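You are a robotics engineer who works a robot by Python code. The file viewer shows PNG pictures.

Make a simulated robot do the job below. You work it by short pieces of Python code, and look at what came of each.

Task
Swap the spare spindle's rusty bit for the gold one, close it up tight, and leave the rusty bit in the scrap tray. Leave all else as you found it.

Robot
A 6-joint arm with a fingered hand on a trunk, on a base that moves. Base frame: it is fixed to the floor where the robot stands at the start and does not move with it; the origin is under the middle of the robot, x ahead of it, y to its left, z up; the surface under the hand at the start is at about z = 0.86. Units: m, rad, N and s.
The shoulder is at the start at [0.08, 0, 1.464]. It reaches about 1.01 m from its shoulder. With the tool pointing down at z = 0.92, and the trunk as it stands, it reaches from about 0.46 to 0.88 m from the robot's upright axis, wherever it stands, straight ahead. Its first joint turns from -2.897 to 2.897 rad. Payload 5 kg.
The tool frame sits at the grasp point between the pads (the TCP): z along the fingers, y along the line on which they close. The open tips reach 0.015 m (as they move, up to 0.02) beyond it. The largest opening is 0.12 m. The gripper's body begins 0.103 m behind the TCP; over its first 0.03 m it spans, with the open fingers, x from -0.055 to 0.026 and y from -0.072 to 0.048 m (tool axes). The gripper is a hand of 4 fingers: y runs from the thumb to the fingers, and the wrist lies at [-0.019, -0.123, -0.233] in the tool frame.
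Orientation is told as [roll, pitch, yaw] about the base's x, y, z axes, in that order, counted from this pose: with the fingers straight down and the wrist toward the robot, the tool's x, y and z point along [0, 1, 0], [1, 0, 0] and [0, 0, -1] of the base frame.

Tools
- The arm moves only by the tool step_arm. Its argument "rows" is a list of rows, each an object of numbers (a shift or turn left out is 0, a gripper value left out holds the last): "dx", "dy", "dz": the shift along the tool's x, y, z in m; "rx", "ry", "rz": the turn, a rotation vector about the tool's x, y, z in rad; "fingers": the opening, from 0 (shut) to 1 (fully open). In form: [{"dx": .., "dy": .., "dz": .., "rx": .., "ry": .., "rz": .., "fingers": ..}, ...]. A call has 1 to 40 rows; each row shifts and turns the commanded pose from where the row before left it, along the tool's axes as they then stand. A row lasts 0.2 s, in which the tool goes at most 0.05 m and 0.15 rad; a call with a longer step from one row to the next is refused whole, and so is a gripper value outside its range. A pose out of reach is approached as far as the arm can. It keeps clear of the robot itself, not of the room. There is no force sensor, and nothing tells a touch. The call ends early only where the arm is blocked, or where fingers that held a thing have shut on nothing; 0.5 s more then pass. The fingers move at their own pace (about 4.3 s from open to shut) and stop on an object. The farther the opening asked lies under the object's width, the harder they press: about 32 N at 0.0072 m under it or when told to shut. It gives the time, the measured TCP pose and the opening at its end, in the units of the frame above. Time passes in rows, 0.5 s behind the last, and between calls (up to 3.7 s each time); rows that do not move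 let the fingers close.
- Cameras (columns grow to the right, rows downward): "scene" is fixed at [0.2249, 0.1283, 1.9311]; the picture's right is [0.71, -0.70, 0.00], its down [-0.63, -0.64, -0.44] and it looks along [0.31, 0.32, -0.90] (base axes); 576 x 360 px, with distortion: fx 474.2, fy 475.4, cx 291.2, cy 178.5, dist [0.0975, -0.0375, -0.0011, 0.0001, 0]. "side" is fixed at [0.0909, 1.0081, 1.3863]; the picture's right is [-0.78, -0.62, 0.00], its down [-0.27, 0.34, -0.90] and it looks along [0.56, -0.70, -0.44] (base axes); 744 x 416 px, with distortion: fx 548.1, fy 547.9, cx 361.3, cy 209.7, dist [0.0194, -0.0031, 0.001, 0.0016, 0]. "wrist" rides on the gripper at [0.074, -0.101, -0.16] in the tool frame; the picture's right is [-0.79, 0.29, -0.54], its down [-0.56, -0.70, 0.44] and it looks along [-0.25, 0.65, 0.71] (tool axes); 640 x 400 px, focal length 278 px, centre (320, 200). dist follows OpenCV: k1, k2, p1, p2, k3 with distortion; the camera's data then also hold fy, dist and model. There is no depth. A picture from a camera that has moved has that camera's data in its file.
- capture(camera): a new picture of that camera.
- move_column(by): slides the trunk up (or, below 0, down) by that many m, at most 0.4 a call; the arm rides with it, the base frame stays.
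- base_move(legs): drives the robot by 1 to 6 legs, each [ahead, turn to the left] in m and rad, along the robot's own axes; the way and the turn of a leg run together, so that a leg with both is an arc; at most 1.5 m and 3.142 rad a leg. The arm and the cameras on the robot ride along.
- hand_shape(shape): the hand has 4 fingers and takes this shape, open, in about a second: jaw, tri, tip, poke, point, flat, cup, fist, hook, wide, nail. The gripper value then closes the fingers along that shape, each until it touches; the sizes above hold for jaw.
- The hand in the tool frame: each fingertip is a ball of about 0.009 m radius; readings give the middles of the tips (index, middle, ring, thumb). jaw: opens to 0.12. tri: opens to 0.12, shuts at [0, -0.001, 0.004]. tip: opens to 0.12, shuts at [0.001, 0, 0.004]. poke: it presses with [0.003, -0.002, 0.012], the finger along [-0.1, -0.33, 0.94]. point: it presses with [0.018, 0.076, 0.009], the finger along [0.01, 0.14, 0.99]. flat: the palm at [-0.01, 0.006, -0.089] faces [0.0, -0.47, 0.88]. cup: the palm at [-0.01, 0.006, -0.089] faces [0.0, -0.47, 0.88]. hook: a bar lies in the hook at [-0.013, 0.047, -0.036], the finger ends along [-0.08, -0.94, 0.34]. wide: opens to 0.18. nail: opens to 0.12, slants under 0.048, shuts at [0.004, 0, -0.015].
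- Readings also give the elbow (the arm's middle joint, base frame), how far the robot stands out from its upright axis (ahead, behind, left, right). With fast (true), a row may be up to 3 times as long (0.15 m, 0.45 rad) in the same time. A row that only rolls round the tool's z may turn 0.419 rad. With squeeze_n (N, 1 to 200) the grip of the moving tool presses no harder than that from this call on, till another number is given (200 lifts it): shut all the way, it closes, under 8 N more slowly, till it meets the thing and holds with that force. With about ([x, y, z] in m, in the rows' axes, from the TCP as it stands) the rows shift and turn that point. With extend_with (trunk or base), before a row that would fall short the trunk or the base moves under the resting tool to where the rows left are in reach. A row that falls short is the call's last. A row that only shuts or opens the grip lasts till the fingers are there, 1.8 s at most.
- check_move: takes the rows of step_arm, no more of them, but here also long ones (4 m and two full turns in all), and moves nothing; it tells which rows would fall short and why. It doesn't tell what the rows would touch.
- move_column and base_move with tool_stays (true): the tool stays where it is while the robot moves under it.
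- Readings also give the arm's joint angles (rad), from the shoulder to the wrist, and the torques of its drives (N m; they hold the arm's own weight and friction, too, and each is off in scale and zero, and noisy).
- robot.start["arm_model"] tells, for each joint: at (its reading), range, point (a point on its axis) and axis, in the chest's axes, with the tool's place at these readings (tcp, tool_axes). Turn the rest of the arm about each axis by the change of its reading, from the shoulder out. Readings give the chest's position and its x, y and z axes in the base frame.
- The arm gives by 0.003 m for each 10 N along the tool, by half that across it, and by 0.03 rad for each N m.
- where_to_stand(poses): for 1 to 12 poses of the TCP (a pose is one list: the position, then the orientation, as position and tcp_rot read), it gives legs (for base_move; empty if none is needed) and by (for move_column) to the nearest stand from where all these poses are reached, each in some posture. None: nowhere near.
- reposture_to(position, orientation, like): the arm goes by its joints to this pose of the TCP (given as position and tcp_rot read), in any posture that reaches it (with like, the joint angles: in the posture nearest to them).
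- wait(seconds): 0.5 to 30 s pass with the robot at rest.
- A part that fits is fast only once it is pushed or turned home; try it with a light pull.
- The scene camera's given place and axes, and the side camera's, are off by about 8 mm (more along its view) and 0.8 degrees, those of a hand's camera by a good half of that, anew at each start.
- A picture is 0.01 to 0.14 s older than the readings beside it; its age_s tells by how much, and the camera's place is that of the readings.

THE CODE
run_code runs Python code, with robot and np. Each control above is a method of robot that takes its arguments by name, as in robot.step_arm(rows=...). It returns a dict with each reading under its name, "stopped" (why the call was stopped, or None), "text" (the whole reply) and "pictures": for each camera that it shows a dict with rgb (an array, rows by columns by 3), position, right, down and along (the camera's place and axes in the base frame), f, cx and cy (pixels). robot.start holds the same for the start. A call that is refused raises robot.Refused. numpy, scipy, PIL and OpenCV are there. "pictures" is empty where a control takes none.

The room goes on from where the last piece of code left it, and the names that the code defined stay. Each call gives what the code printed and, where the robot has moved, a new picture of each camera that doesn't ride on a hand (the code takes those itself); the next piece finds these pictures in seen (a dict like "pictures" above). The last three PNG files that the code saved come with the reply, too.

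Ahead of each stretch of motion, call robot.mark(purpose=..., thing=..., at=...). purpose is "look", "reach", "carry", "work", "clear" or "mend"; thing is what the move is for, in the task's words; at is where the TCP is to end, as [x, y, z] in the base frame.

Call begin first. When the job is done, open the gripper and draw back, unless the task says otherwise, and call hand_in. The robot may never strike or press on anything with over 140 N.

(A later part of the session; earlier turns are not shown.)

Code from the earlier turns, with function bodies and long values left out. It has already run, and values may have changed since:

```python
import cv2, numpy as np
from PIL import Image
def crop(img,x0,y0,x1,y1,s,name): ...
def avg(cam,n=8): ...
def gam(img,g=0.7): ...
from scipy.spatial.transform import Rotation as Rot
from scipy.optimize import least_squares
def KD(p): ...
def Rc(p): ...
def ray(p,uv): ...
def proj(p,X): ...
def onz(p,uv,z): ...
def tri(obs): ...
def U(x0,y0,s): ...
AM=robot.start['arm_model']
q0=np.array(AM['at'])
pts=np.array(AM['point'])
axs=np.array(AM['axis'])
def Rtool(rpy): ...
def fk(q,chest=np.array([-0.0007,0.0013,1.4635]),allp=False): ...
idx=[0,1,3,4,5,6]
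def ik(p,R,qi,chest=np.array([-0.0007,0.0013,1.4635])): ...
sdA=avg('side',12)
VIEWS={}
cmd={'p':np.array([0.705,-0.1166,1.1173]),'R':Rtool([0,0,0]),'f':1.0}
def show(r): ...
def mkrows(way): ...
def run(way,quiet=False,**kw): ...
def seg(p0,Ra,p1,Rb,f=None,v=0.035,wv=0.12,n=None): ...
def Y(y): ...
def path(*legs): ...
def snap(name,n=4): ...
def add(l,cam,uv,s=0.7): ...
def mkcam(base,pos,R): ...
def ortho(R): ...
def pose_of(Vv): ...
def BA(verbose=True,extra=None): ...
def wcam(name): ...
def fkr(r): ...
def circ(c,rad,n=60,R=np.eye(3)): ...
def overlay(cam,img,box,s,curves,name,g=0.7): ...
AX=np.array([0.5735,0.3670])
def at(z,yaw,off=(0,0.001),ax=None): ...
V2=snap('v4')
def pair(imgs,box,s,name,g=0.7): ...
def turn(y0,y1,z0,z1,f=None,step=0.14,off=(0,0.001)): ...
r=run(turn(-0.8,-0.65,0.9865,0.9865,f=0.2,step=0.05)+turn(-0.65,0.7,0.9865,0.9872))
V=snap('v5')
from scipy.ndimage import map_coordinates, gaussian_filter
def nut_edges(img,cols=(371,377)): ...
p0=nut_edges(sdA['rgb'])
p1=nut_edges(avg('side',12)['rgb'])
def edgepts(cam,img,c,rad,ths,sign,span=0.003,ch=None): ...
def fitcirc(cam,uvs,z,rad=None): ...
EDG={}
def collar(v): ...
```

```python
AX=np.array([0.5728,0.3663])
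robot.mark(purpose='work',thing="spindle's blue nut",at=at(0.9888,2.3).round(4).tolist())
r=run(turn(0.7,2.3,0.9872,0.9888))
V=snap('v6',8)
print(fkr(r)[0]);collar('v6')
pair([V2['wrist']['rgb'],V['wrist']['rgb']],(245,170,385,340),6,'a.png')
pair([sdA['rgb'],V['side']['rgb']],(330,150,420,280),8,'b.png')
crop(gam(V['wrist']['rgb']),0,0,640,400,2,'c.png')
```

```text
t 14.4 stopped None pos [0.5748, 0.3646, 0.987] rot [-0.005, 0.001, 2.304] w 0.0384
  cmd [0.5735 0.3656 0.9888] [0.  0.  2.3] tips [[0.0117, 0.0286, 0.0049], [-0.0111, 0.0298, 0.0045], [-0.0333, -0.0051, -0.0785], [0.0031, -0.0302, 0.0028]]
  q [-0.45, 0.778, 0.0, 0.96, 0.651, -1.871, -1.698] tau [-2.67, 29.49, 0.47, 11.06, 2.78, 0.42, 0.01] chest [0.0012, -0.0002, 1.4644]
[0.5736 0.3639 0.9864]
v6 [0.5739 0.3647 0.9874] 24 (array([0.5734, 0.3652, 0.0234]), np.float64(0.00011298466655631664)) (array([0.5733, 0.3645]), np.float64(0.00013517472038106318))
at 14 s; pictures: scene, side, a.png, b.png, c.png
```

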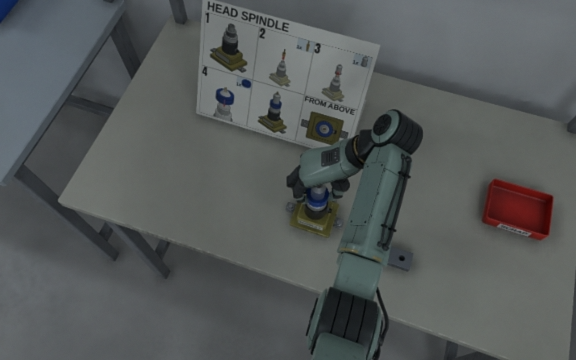

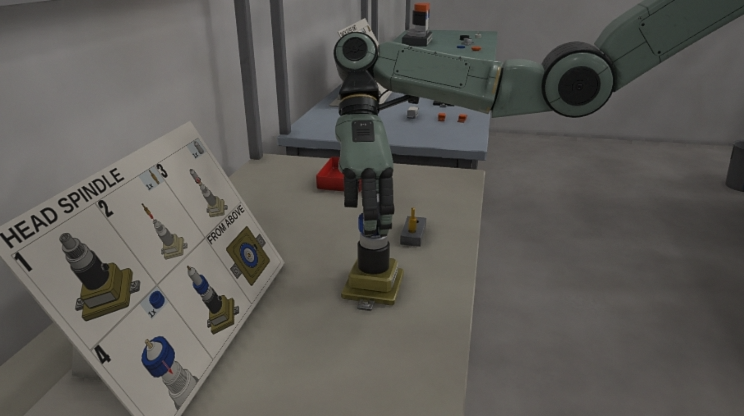

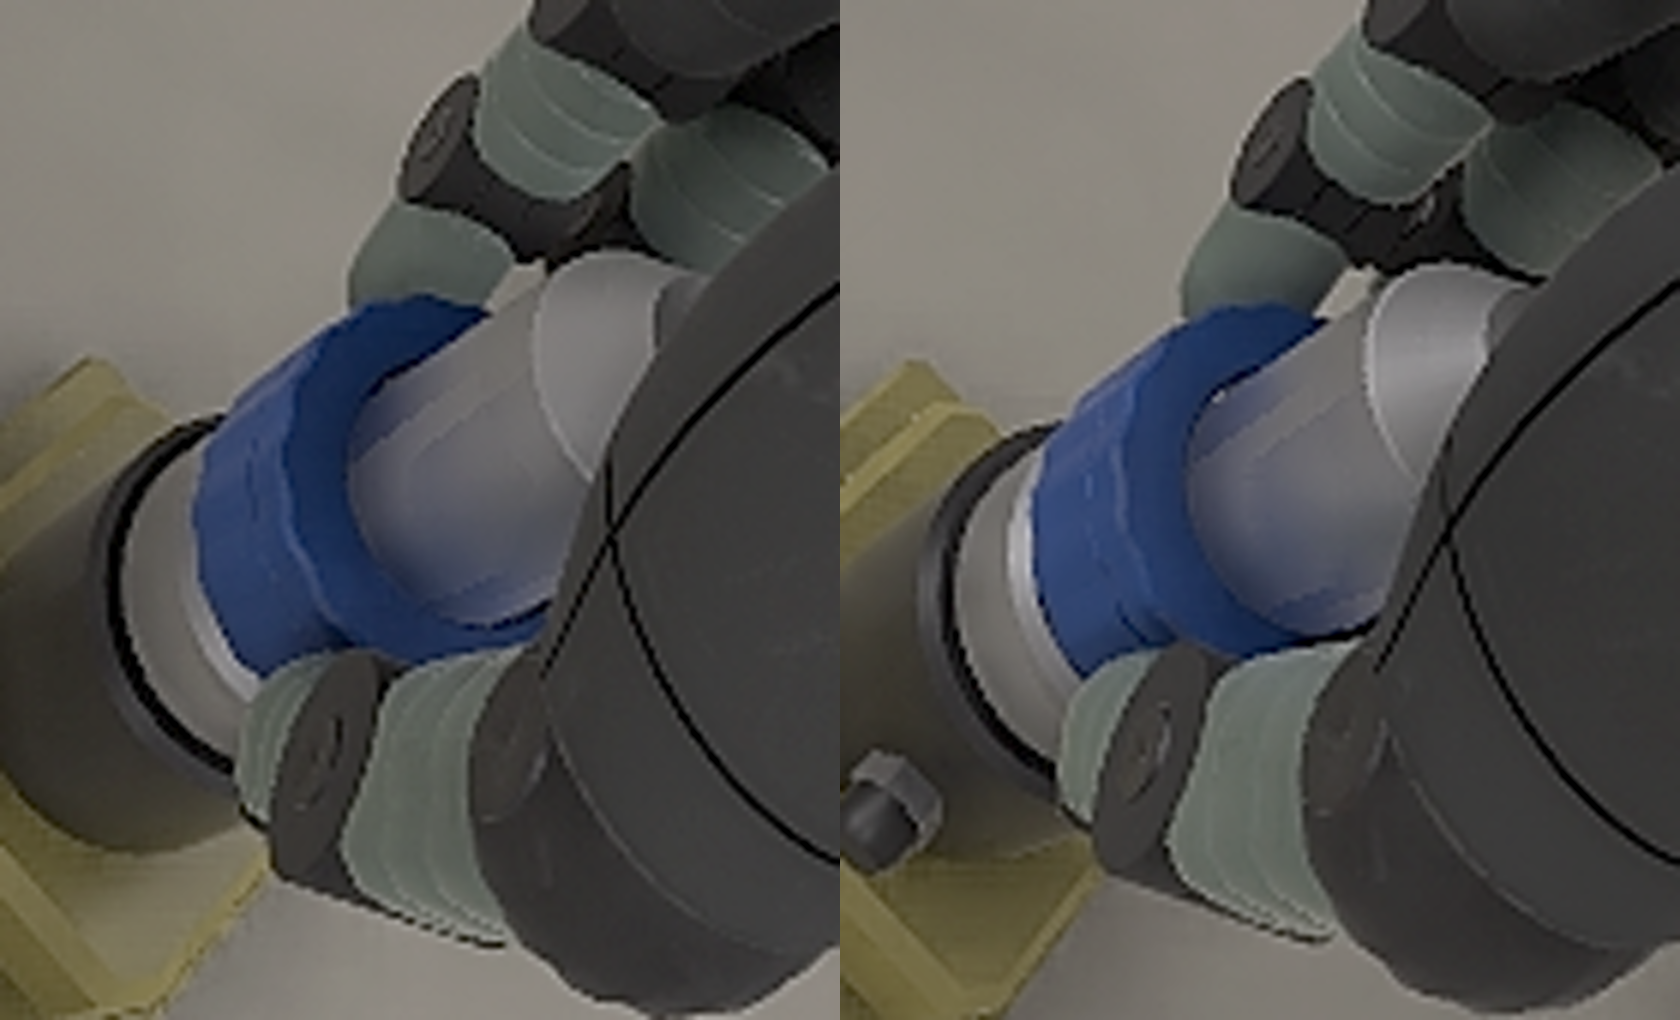

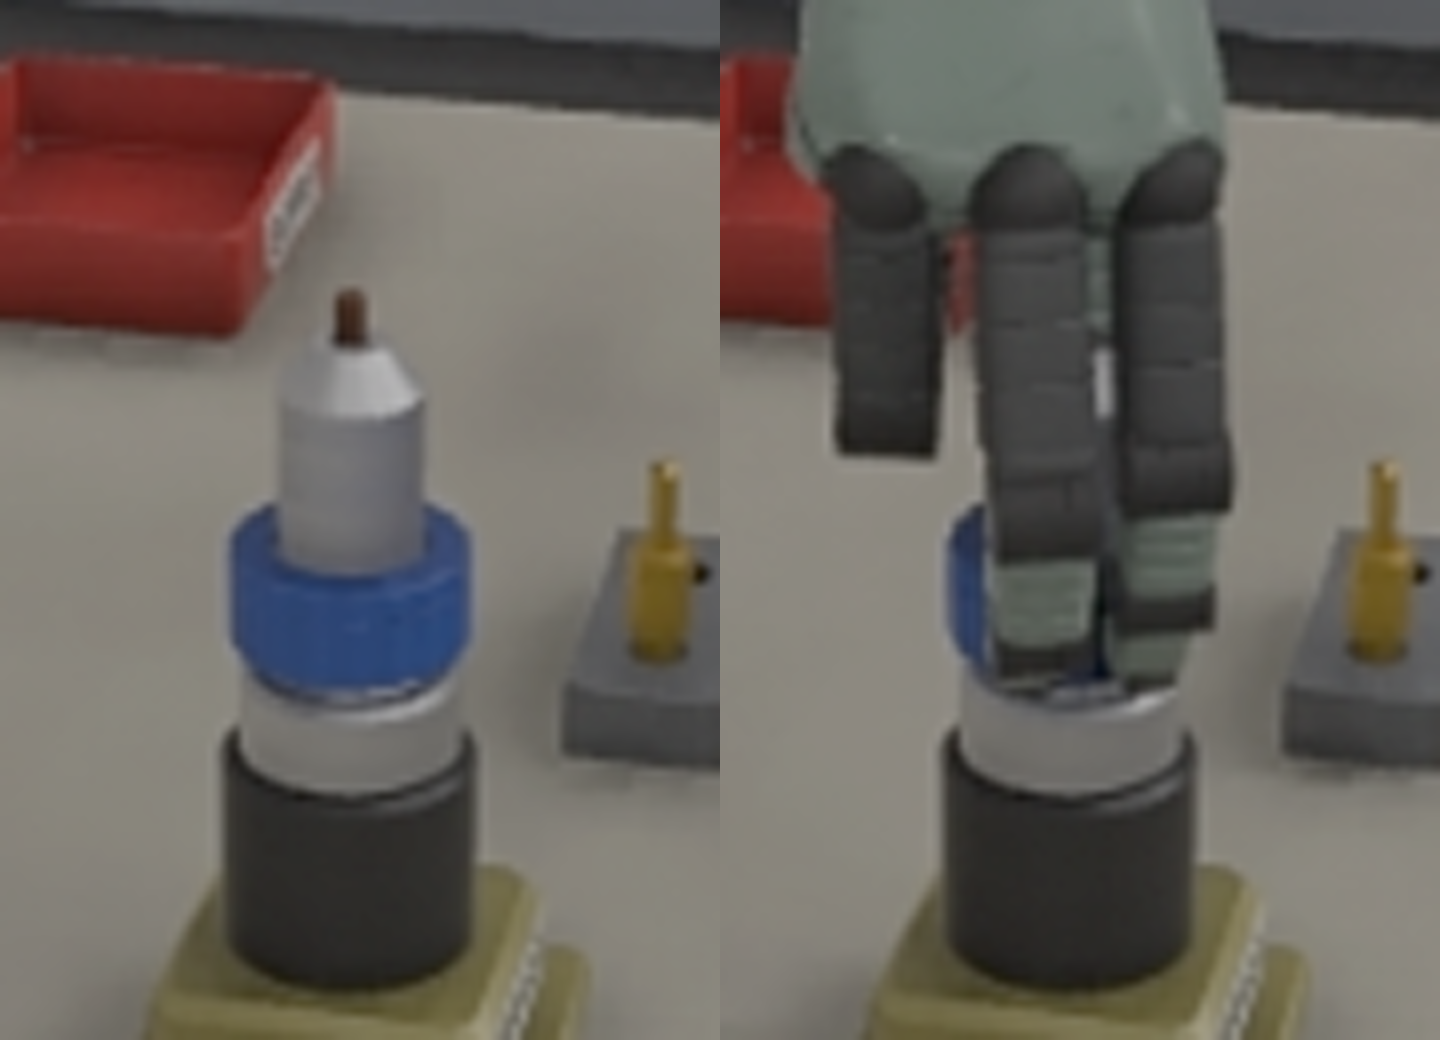

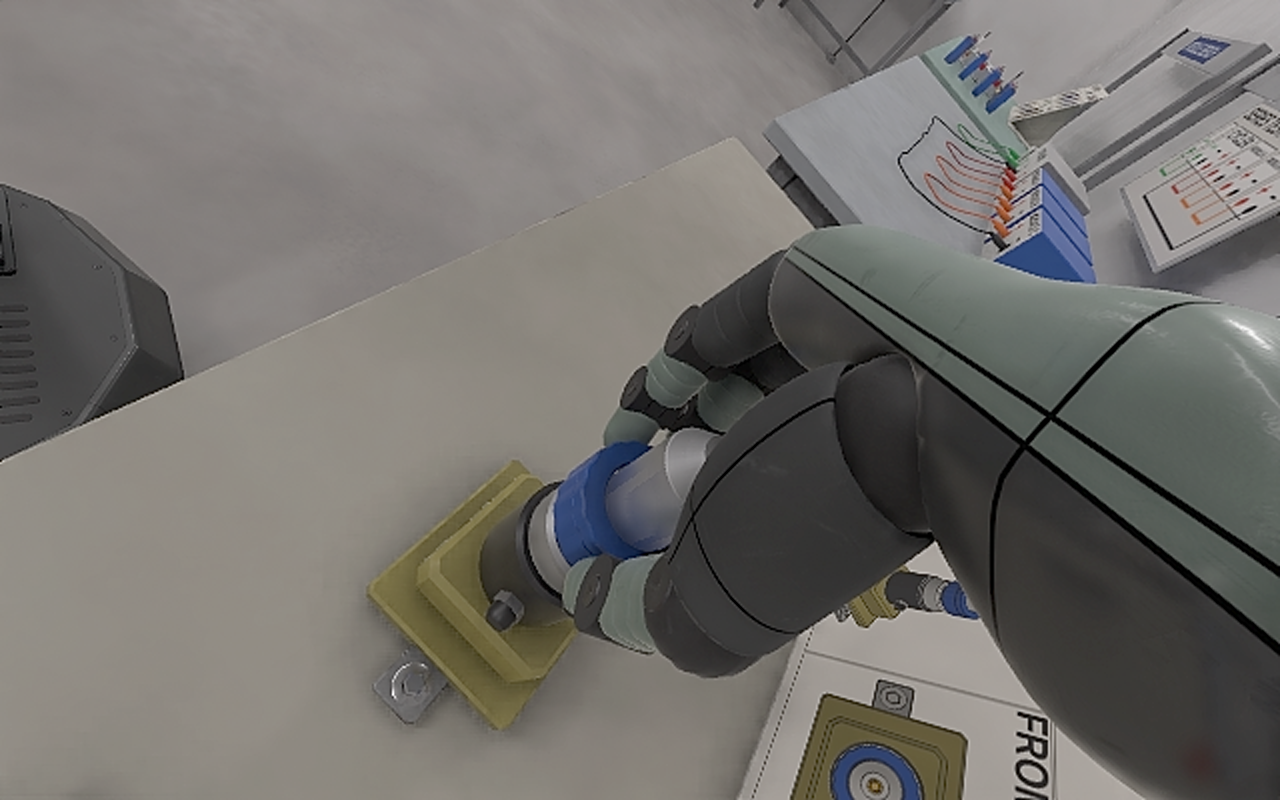

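```python
def frames(q):
    R=np.eye(3);t=np.zeros(3);P_=[];A_=[];T=[]
    for i in idx:
        P_.append(R@pts[i]+t);A_.append(R@axs[i])
        Ri=Rot.from_rotvec(axs[i]/np.linalg.norm(axs[i])*(q[i]-q0[i])).as_matrix()
        t=t+R@(pts[i]-Ri@pts[i]);R=R@Ri;T.append((R,t))
    return np.array(P_),np.array(A_),T
def reg(q):
    P_,A_,T=frames(q);cols=[]
    for link,pt in [(1,pts[3]),(2,pts[5]),(5,pts[6]*0.6+0.4*np.array(AM['tcp']))]:
        X=T[link][0]@pt+T[link][1]
        cols.append([np.cross(A_[j],X-P_[j])[2]*9.81 if j<=link else 0 for j in range(6)])
    X=T[5][0]@np.array(AM['tcp'])+T[5][1]
    J=np.array([np.r_[np.cross(A_[j],X-P_[j]),A_[j]] for j in range(6)])
    return np.array(cols).T,J
FREE=[VIEWS[v]['r'] for v in ['start','v1','v2','v3']]
WT=1/np.array([.4,.6,.5,.2,.2,.1])
def force(r,mz=True):
    A=np.vstack([np.c_[reg(np.array(x['joint angles']))[0],np.eye(6)]*WT[:,None] for x in FREE]+[np.c_[np.zeros((6,3)),np.eye(6)*2]])
    b=np.concatenate([np.array(x['joint torques'])[idx]*WT for x in FREE]+[np.zeros(6)])
    m=np.linalg.lstsq(A,b,rcond=None)[0]
    G,J=reg(np.array(r['joint angles']));d=np.array(r['joint torques'])[idx]-G@m[:3]-m[3:]
    cols=[0,1,2,5] if mz else [0,1,2]
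    return np.linalg.lstsq(J[:,cols]*WT[:,None],d*WT,rcond=None)[0].round(2)  # force the hand exerts
for v in VIEWS: print(v,force(VIEWS[v]['r']))
```

```text
start [-0.19 -0.12  0.42 -0.  ]
v1 [-0.38  0.58 -0.04 -0.06]
v2 [ 0.54  0.04 -0.06 -0.02]
v3 [-0.15 -0.49 -0.19  0.08]
v4 [-0.36  0.86  0.51 -0.02]
v5 [ 3.84  2.54  2.18 -0.05]
v6 [0.57 6.07 3.02 0.08]
at 14 s; pictures: none, as the robot has not moved
```

```python
AX=np.array([0.5734,0.3656]);OFF=(-0.001,0.0013)
def rewind(y0,y1,z,fo=0.52,fc=0.24):
    p=cmd['p'].copy();way=[(p,Y(y0),fo)]
    sg=np.sign(y1-y0);ya=y0+sg*0.12;yb=y1-sg*0.16
    pc=np.r_[AX,z]
    way.append((pc,Y(ya),None))
    n=int(np.ceil(abs(yb-ya)/0.29))
    way+=[(pc,Y(ya+(yb-ya)*k/n),None) for k in range(1,n+1)]
    way+=[(at(z,y1,OFF),Y(y1-sg*0.04),None),(at(z,y1,OFF),Y(y1),None)]
    if fc is not None: way.append((at(z,y1,OFF),Y(y1),fc))
    return way
robot.mark(purpose='work',thing="spindle's blue nut",at=at(0.9875,-0.8,OFF).round(4).tolist())
r=run(rewind(2.3,-0.8,0.9875))
V=snap('v7',8);print(fkr(r)[0],force(r));collar('v7')
pair([V2['wrist']['rgb'],V['wrist']['rgb']],(245,170,385,340),6,'a.png')
pair([V2['side']['rgb'],V['side']['rgb']],(330,150,420,280),8,'b.png')
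```

```text
t 20.0 stopped None pos [0.5739, 0.3676, 0.9876] rot [0.001, -0.001, -0.801] w 0.0388
  cmd [0.5732 0.3672 0.9875] [ 0.   0.  -0.8] tips [[0.0115, 0.0297, 0.0053], [-0.0107, 0.0311, 0.0055], [-0.033, -0.0077, -0.074], [-0.0005, -0.0297, 0.0027]]
  q [-0.843, 0.585, 0.0, 1.319, -0.681, -1.876, 1.424] tau [-1.71, 24.21, 0.35, 10.19, -0.59, 0.03, 0.19] chest [0.001, 0.0001, 1.4645]
[0.5731 0.3671 0.9875] [-1.82  2.63 -0.16 -0.07]
v7 [0.5734 0.3673 0.9875] 25 (array([0.5748, 0.3663, 0.0231]), np.float64(0.00010113555177371896)) (array([0.5748, 0.3666]), np.float64(0.00010950637301947131))
at 20 s; pictures: scene, side, a.png, b.png
```

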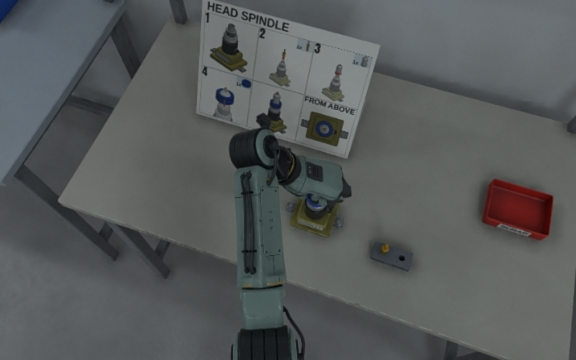

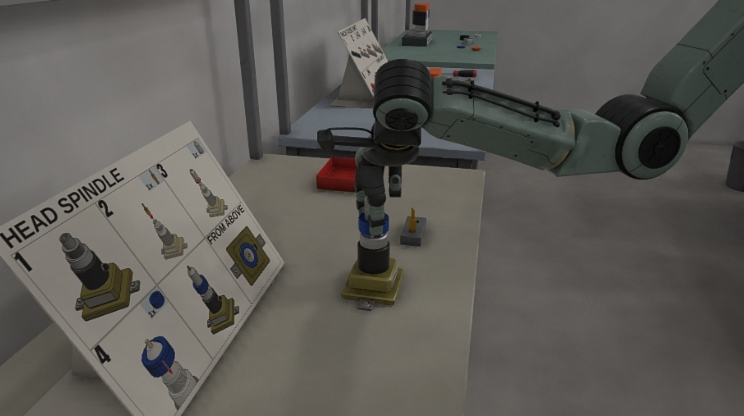

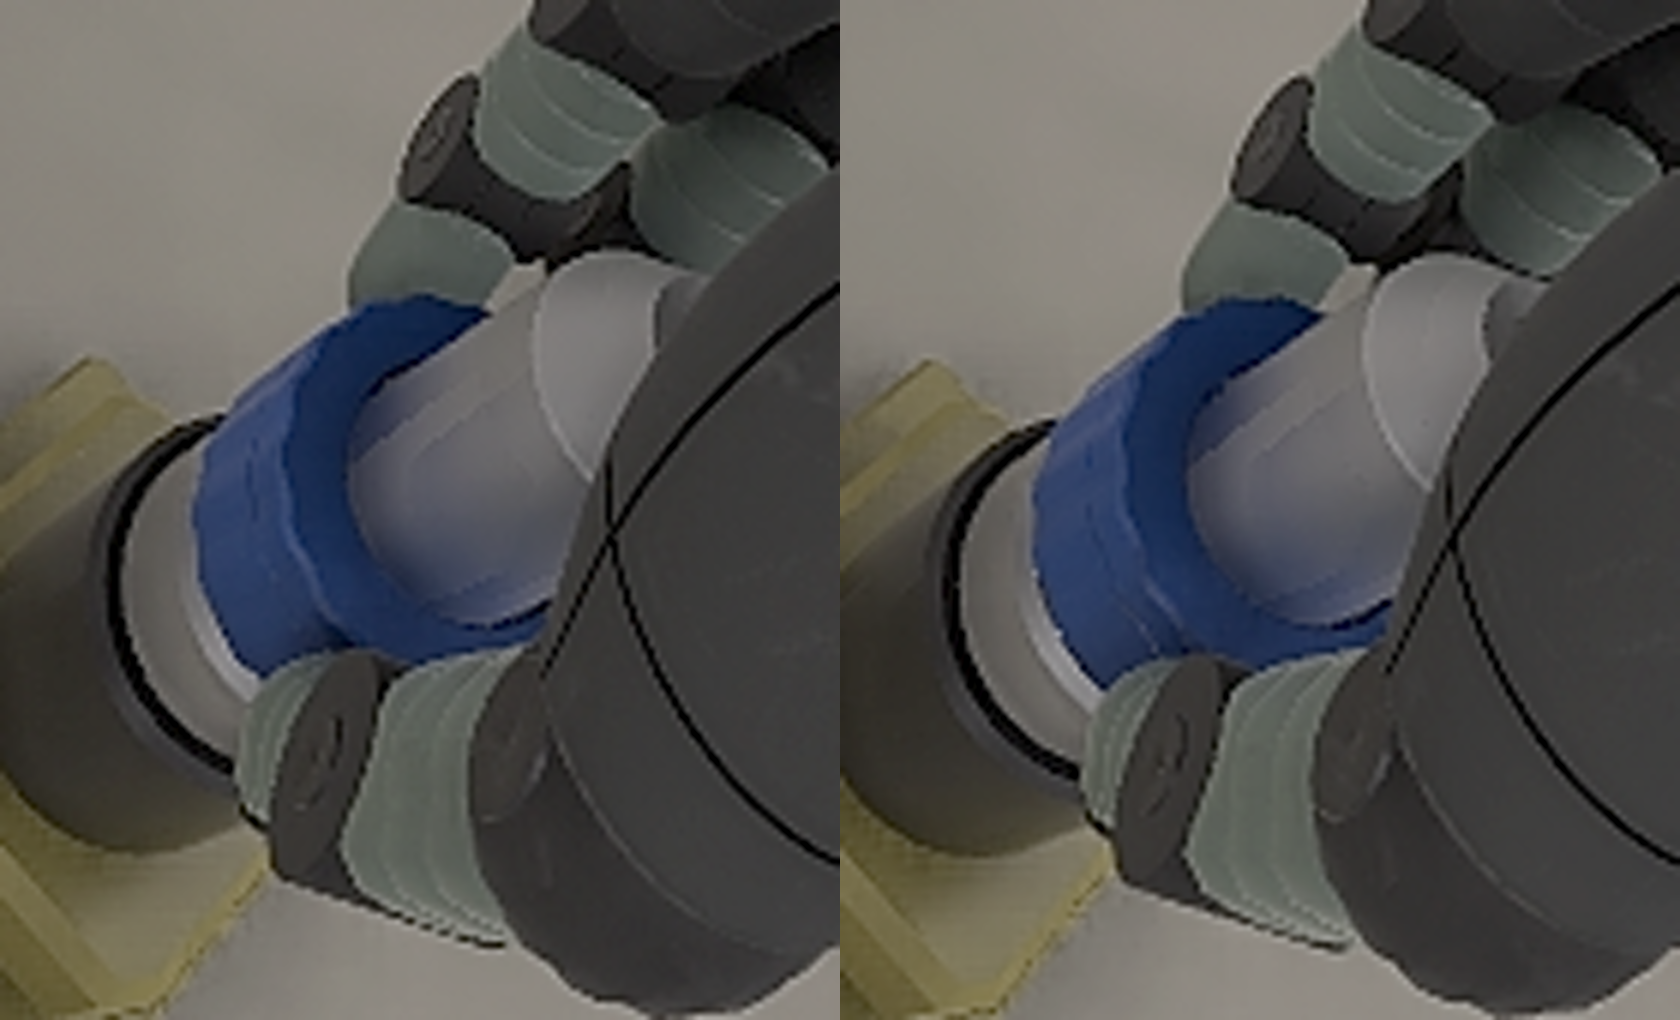

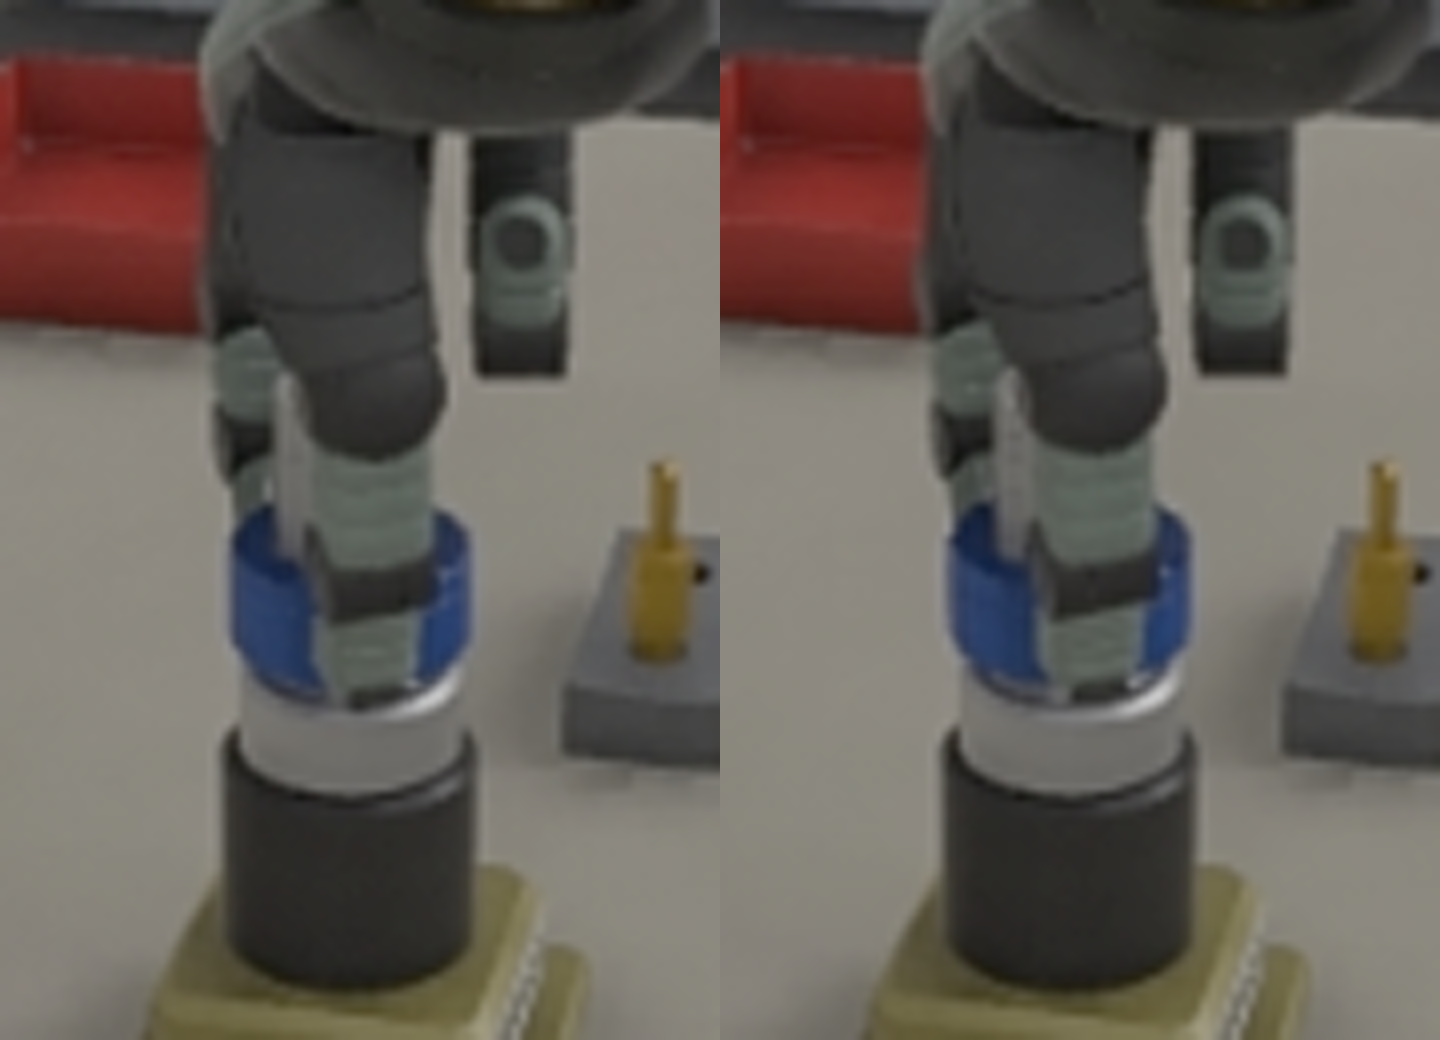

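```python
robot.mark(purpose='work',thing="spindle's blue nut",at=at(0.991,2.3,OFF).round(4).tolist())
r=run(turn(-0.8,2.3,0.9875,0.991,off=OFF,step=0.148))
V=snap('v8',8);print(fkr(r)[0],force(r));collar('v8')
pair([VIEWS['v6']['wrist']['rgb'],V['wrist']['rgb']],(245,170,385,340),6,'a.png')
pair([VIEWS['v6']['side']['rgb'],V['side']['rgb']],(330,150,420,280),8,'b.png')
```

```text
t 24.7 stopped None pos [0.574, 0.3646, 0.9885] rot [0.0, -0.002, 2.303] w 0.0366
  cmd [0.5735 0.364  0.991 ] [0.  0.  2.3] tips [[0.012, 0.0288, 0.0052], [-0.0119, 0.0288, 0.0047], [-0.034, -0.0048, -0.0786], [0.0023, -0.0302, 0.0036]]
  q [-0.45, 0.78, 0.0, 0.963, 0.654, -1.878, -1.691] tau [-2.3, 30.25, 0.46, 11.23, 2.61, -1.1, 0.38] chest [0.0029, 0.0006, 1.4645]
[0.5729 0.3639 0.9891] [-3.06  1.96  7.51 -0.01]
v8 [0.5735 0.3642 0.9895] 25 (array([0.5728, 0.3642, 0.0231]), np.float64(0.00014395435061404855)) (array([0.5728, 0.3638]), np.float64(0.00015596410126037067))
at 25 s; pictures: scene, side, a.png, b.png
```

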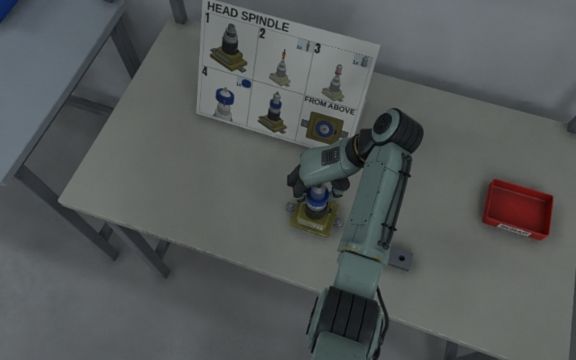

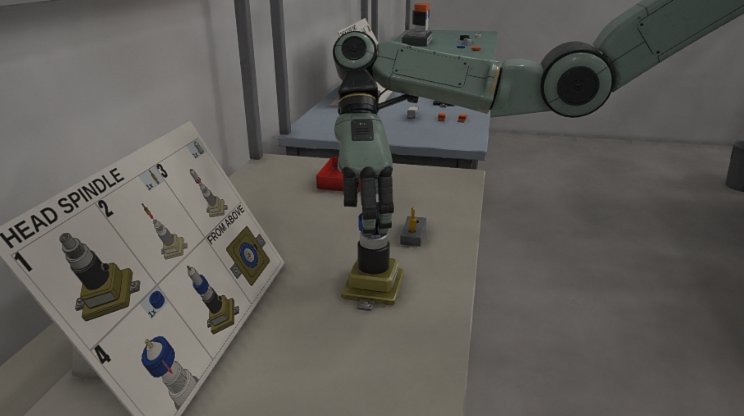

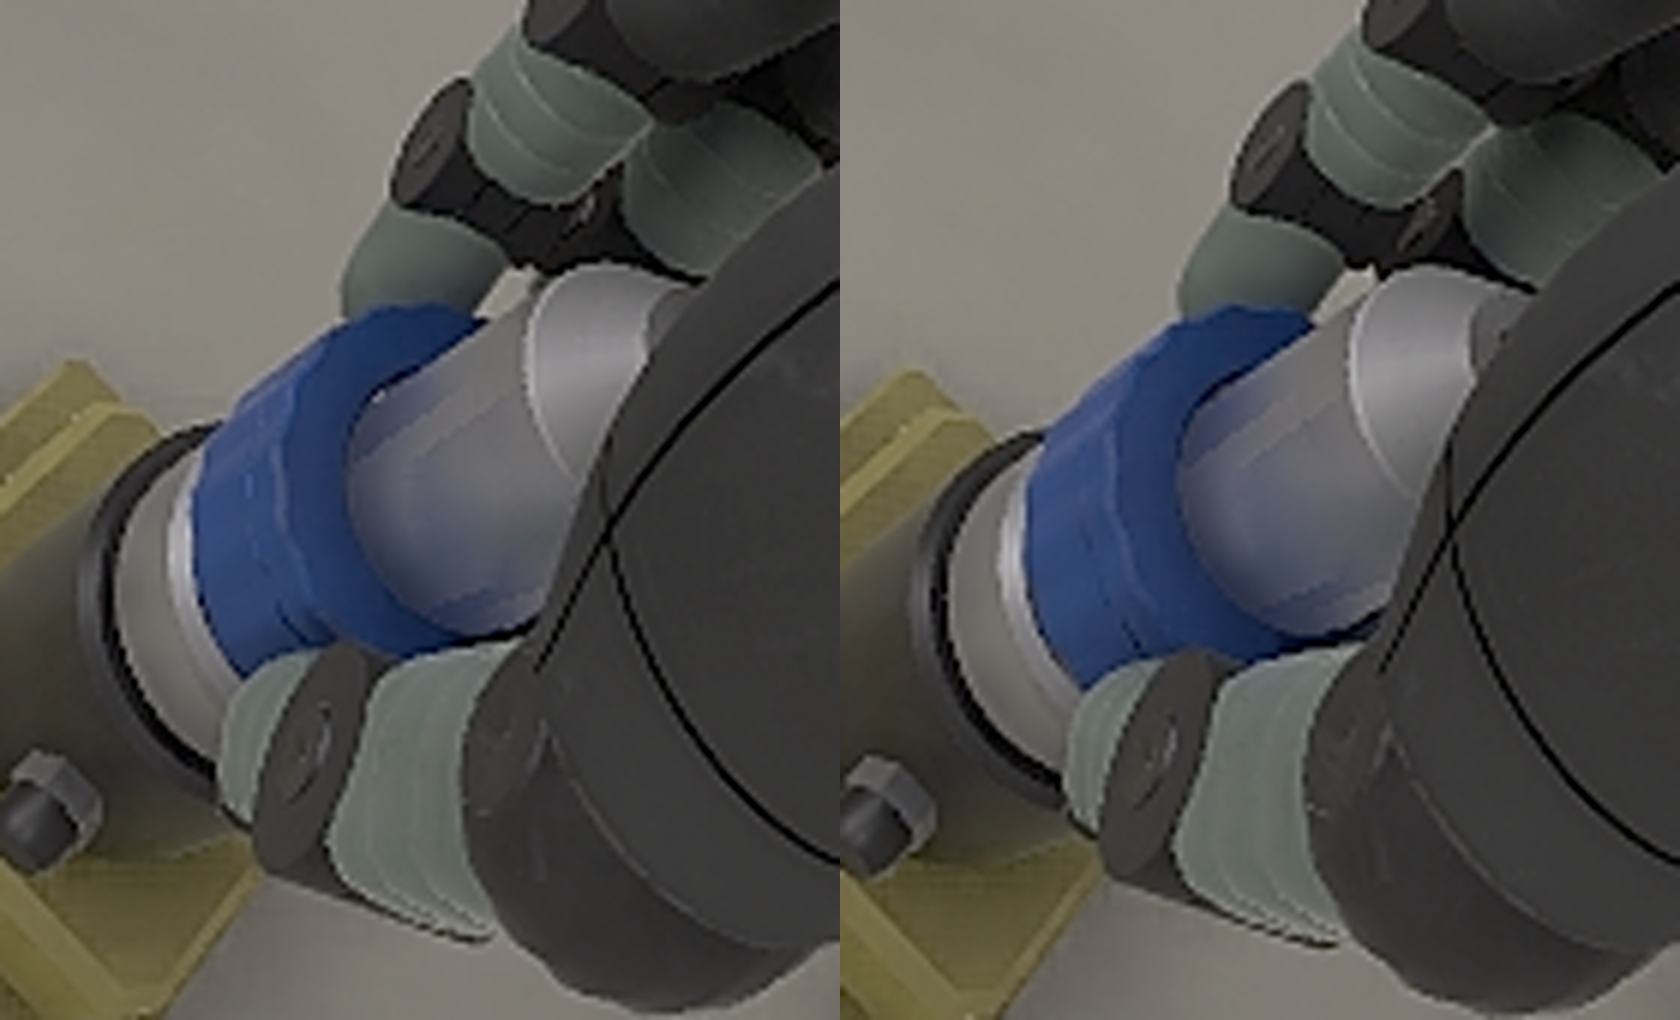

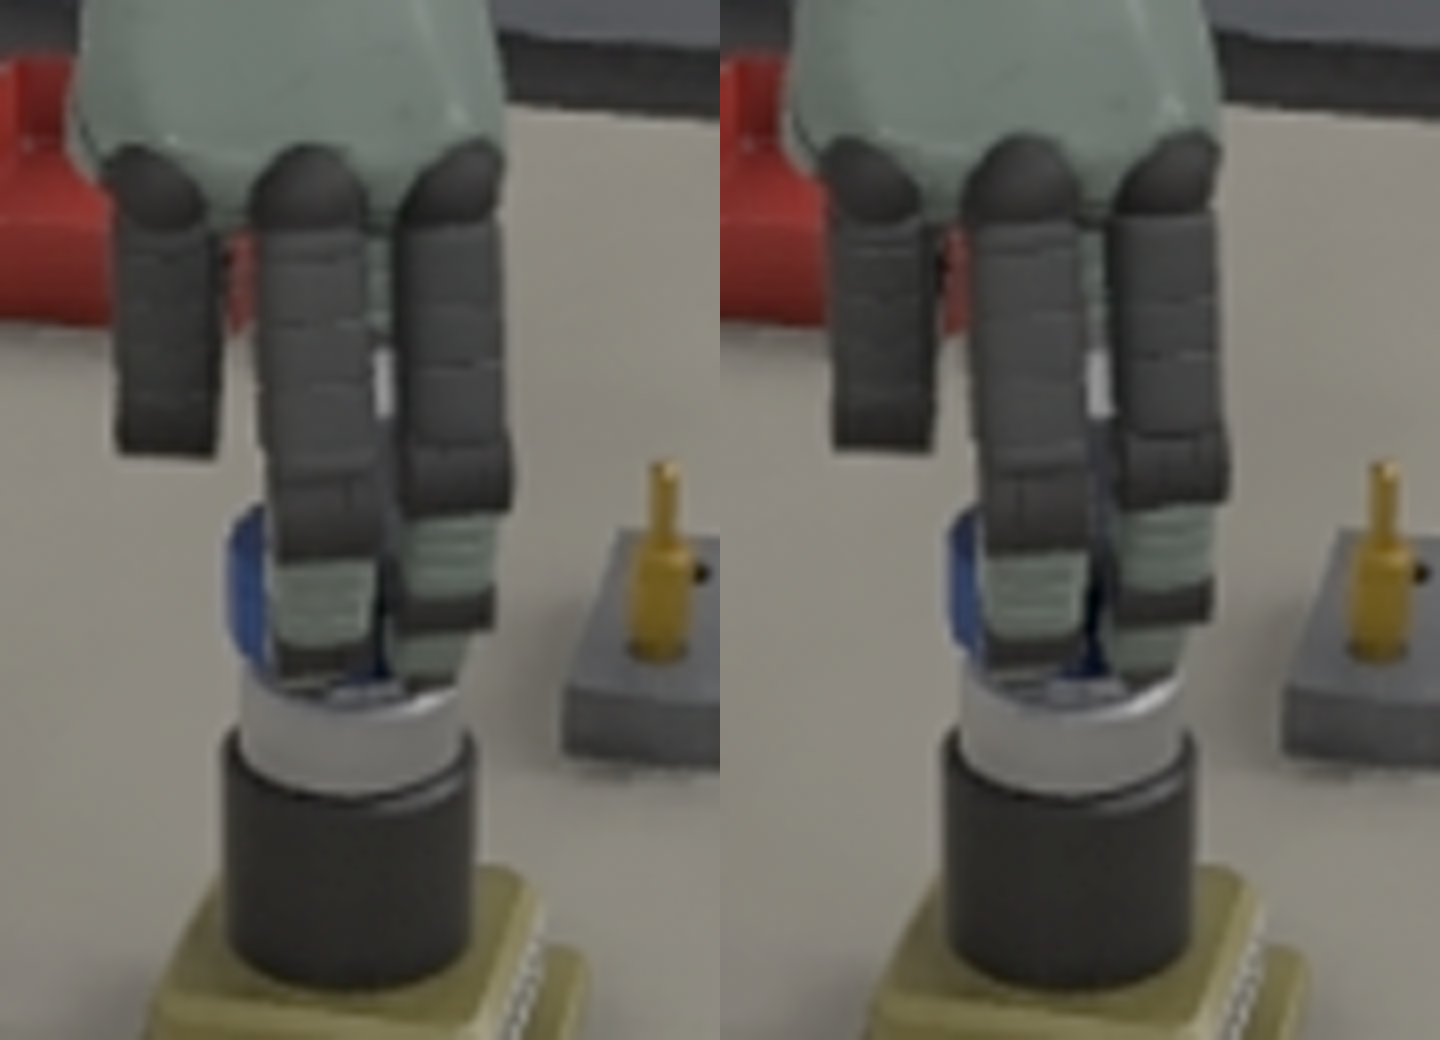

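```python
robot.mark(purpose='work',thing="spindle's blue nut",at=at(0.9912,0.7,OFF).round(4).tolist())
r=run(rewind(2.3,-0.8,0.9885)+turn(-0.8,0.7,0.9885,0.9912,off=OFF,step=0.148))
V=snap('v9',8);print(fkr(r)[0],force(r));collar('v9')
pair([VIEWS['v5']['wrist']['rgb'],V['wrist']['rgb']],(245,170,385,340),6,'a.png')
pair([VIEWS['v5']['side']['rgb'],V['side']['rgb']],(330,150,420,280),8,'b.png')
```

```text
t 32.5 stopped None pos [0.5712, 0.3655, 0.99] rot [-0.004, 0.005, 0.702] w 0.0372
  cmd [0.5718 0.3655 0.9912] [0.  0.  0.7] tips [[0.012, 0.0288, 0.0052], [-0.0118, 0.0304, 0.0048], [-0.034, -0.0048, -0.0786], [0.0, -0.0304, 0.0023]]
  q [-0.586, 0.349, 0.0, 1.721, 0.065, -1.429, -0.105] tau [-1.54, 23.57, 0.78, 13.46, 1.31, 2.04, 0.38] chest [0.001, -0.0005, 1.4648]
[0.5722 0.3653 0.99  ] [-0.57  3.41  4.7   0.  ]
v9 [0.5717 0.3654 0.9904] 25 (array([0.573 , 0.3656, 0.0233]), np.float64(0.00011693282868839695)) (array([0.5725, 0.3657]), np.float64(0.00013106465413020157))
at 32 s; pictures: scene, side, a.png, b.png
```

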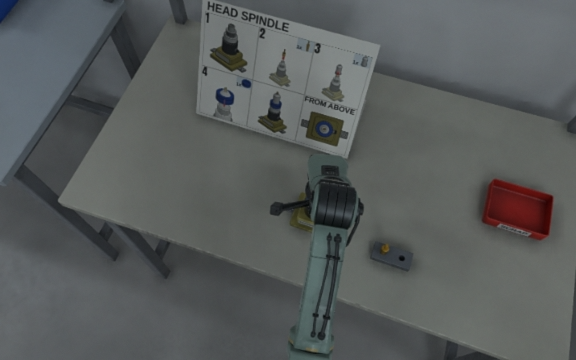

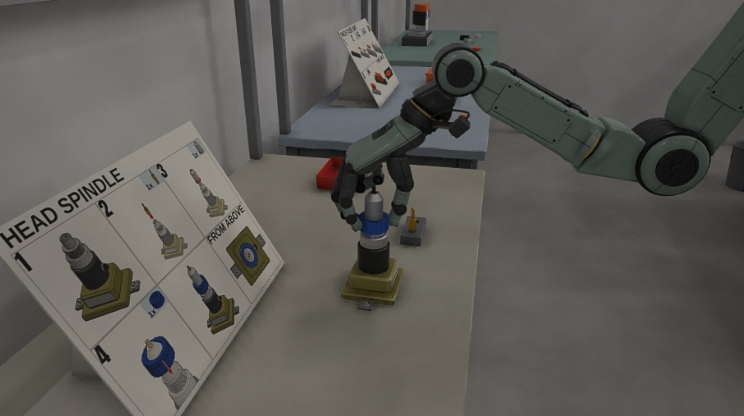

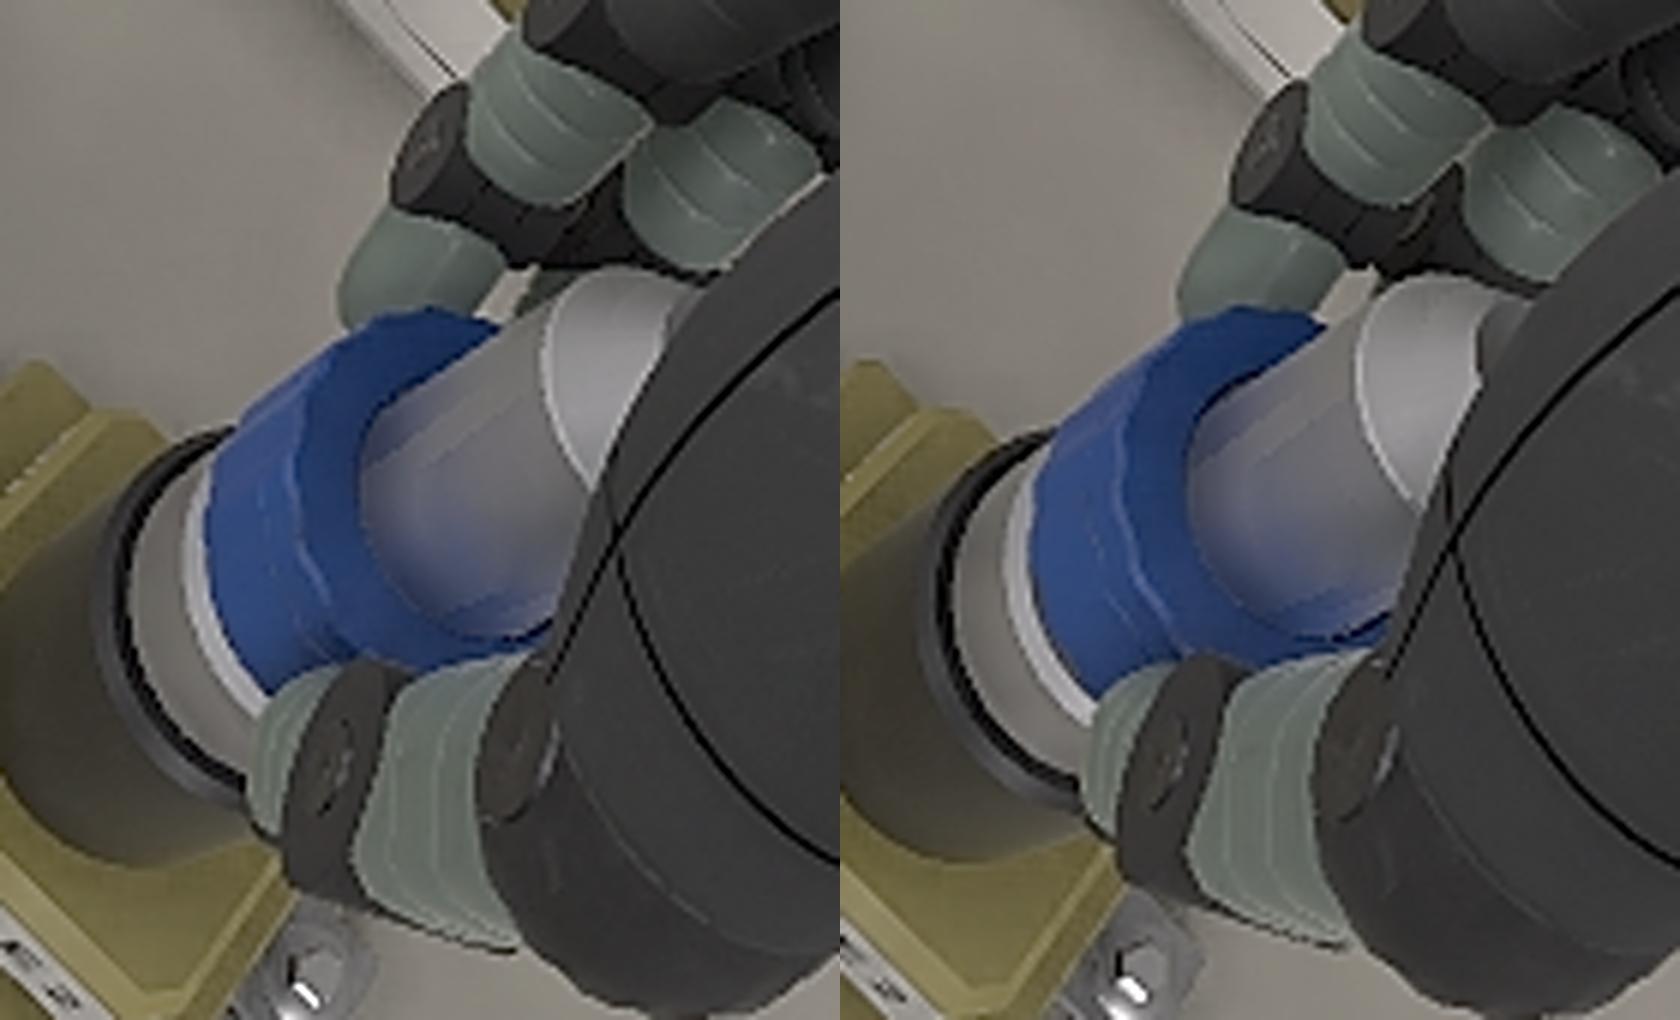

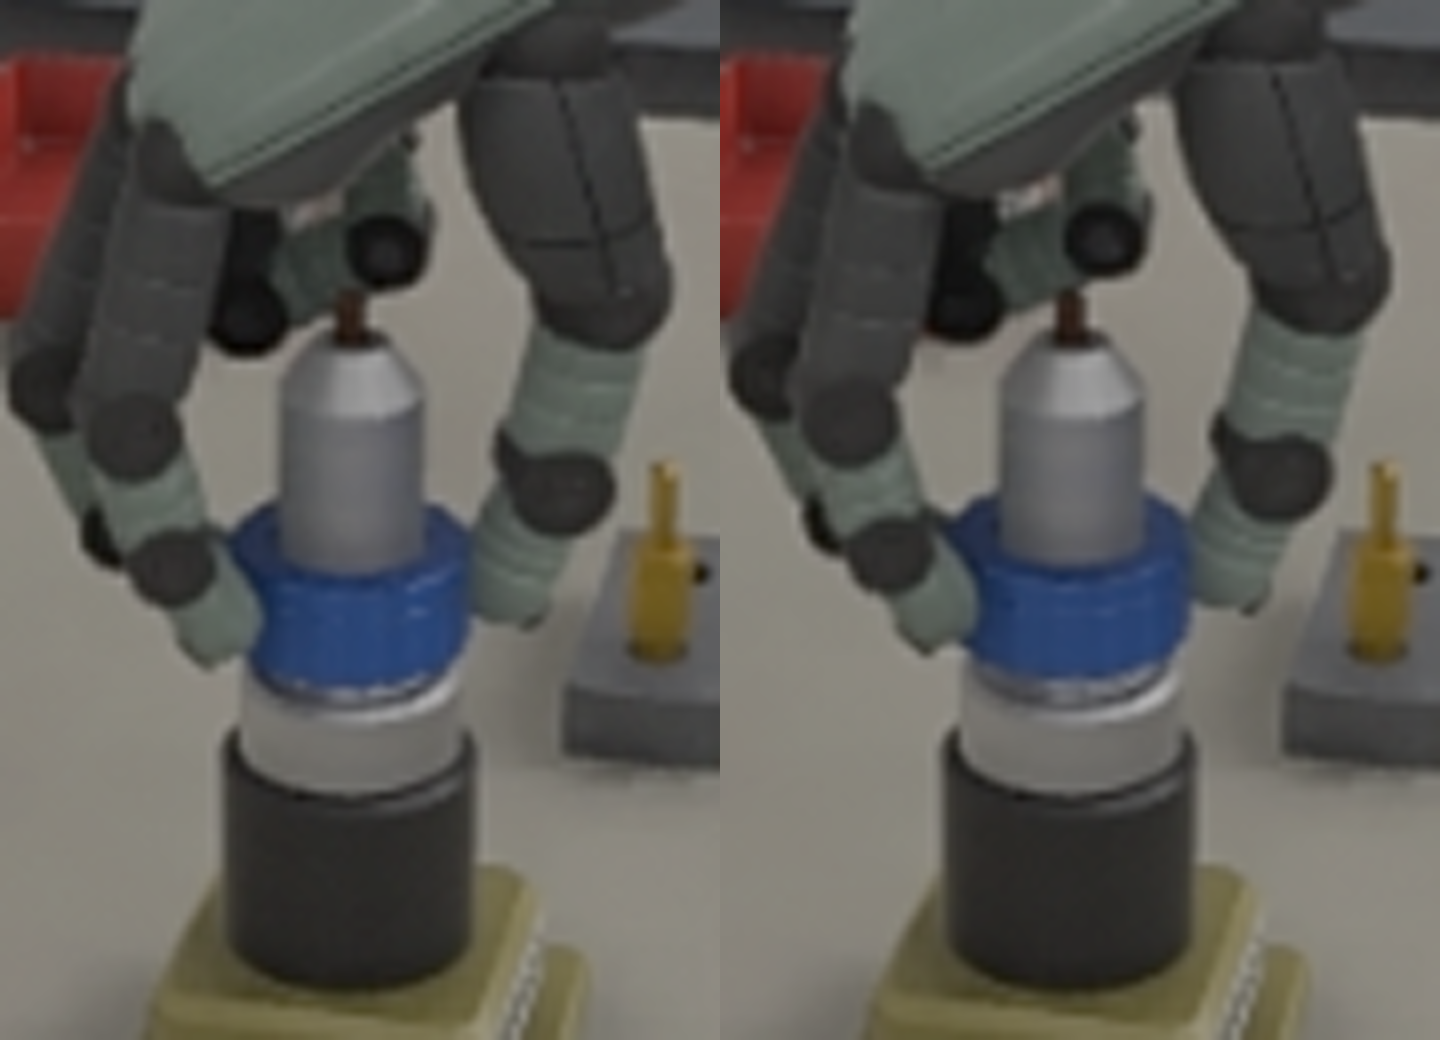

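```python
AX=np.array([0.5736,0.3654])
robot.mark(purpose='work',thing="spindle's blue nut",at=at(0.9928,2.3,OFF).round(4).tolist())
r=run(turn(0.7,2.3,0.9912,0.9928,off=OFF,step=0.148))
V=snap('v10',8);print(fkr(r)[0],force(r));collar('v10')
pair([VIEWS['v8']['wrist']['rgb'],V['wrist']['rgb']],(245,170,385,340),6,'a.png')
pair([VIEWS['v8']['side']['rgb'],V['side']['rgb']],(330,150,420,280),8,'b.png')
```

```text
t 35.0 stopped None pos [0.5745, 0.3649, 0.9903] rot [0.001, 0.0, 2.301] w 0.0375
  cmd [0.5737 0.3638 0.9928] [0.  0.  2.3] tips [[0.0116, 0.0289, 0.0045], [-0.0117, 0.0283, 0.005], [-0.034, -0.0048, -0.0786], [0.0004, -0.0303, 0.003]]
  q [-0.452, 0.78, 0.0, 0.969, 0.651, -1.881, -1.688] tau [-1.24, 29.44, 0.39, 11.66, 2.32, -1.03, 0.33] chest [0.0017, 0.0007, 1.4651]
[0.573  0.3643 0.9906] [-2.11  0.86  6.78  0.  ]
v10 [0.5737 0.3643 0.9912] 25 (array([0.5735, 0.3648, 0.023 ]), np.float64(8.398693074208704e-05)) (array([0.5735, 0.3646]), np.float64(8.672663910730851e-05))
at 35 s; pictures: scene, side, a.png, b.png
```

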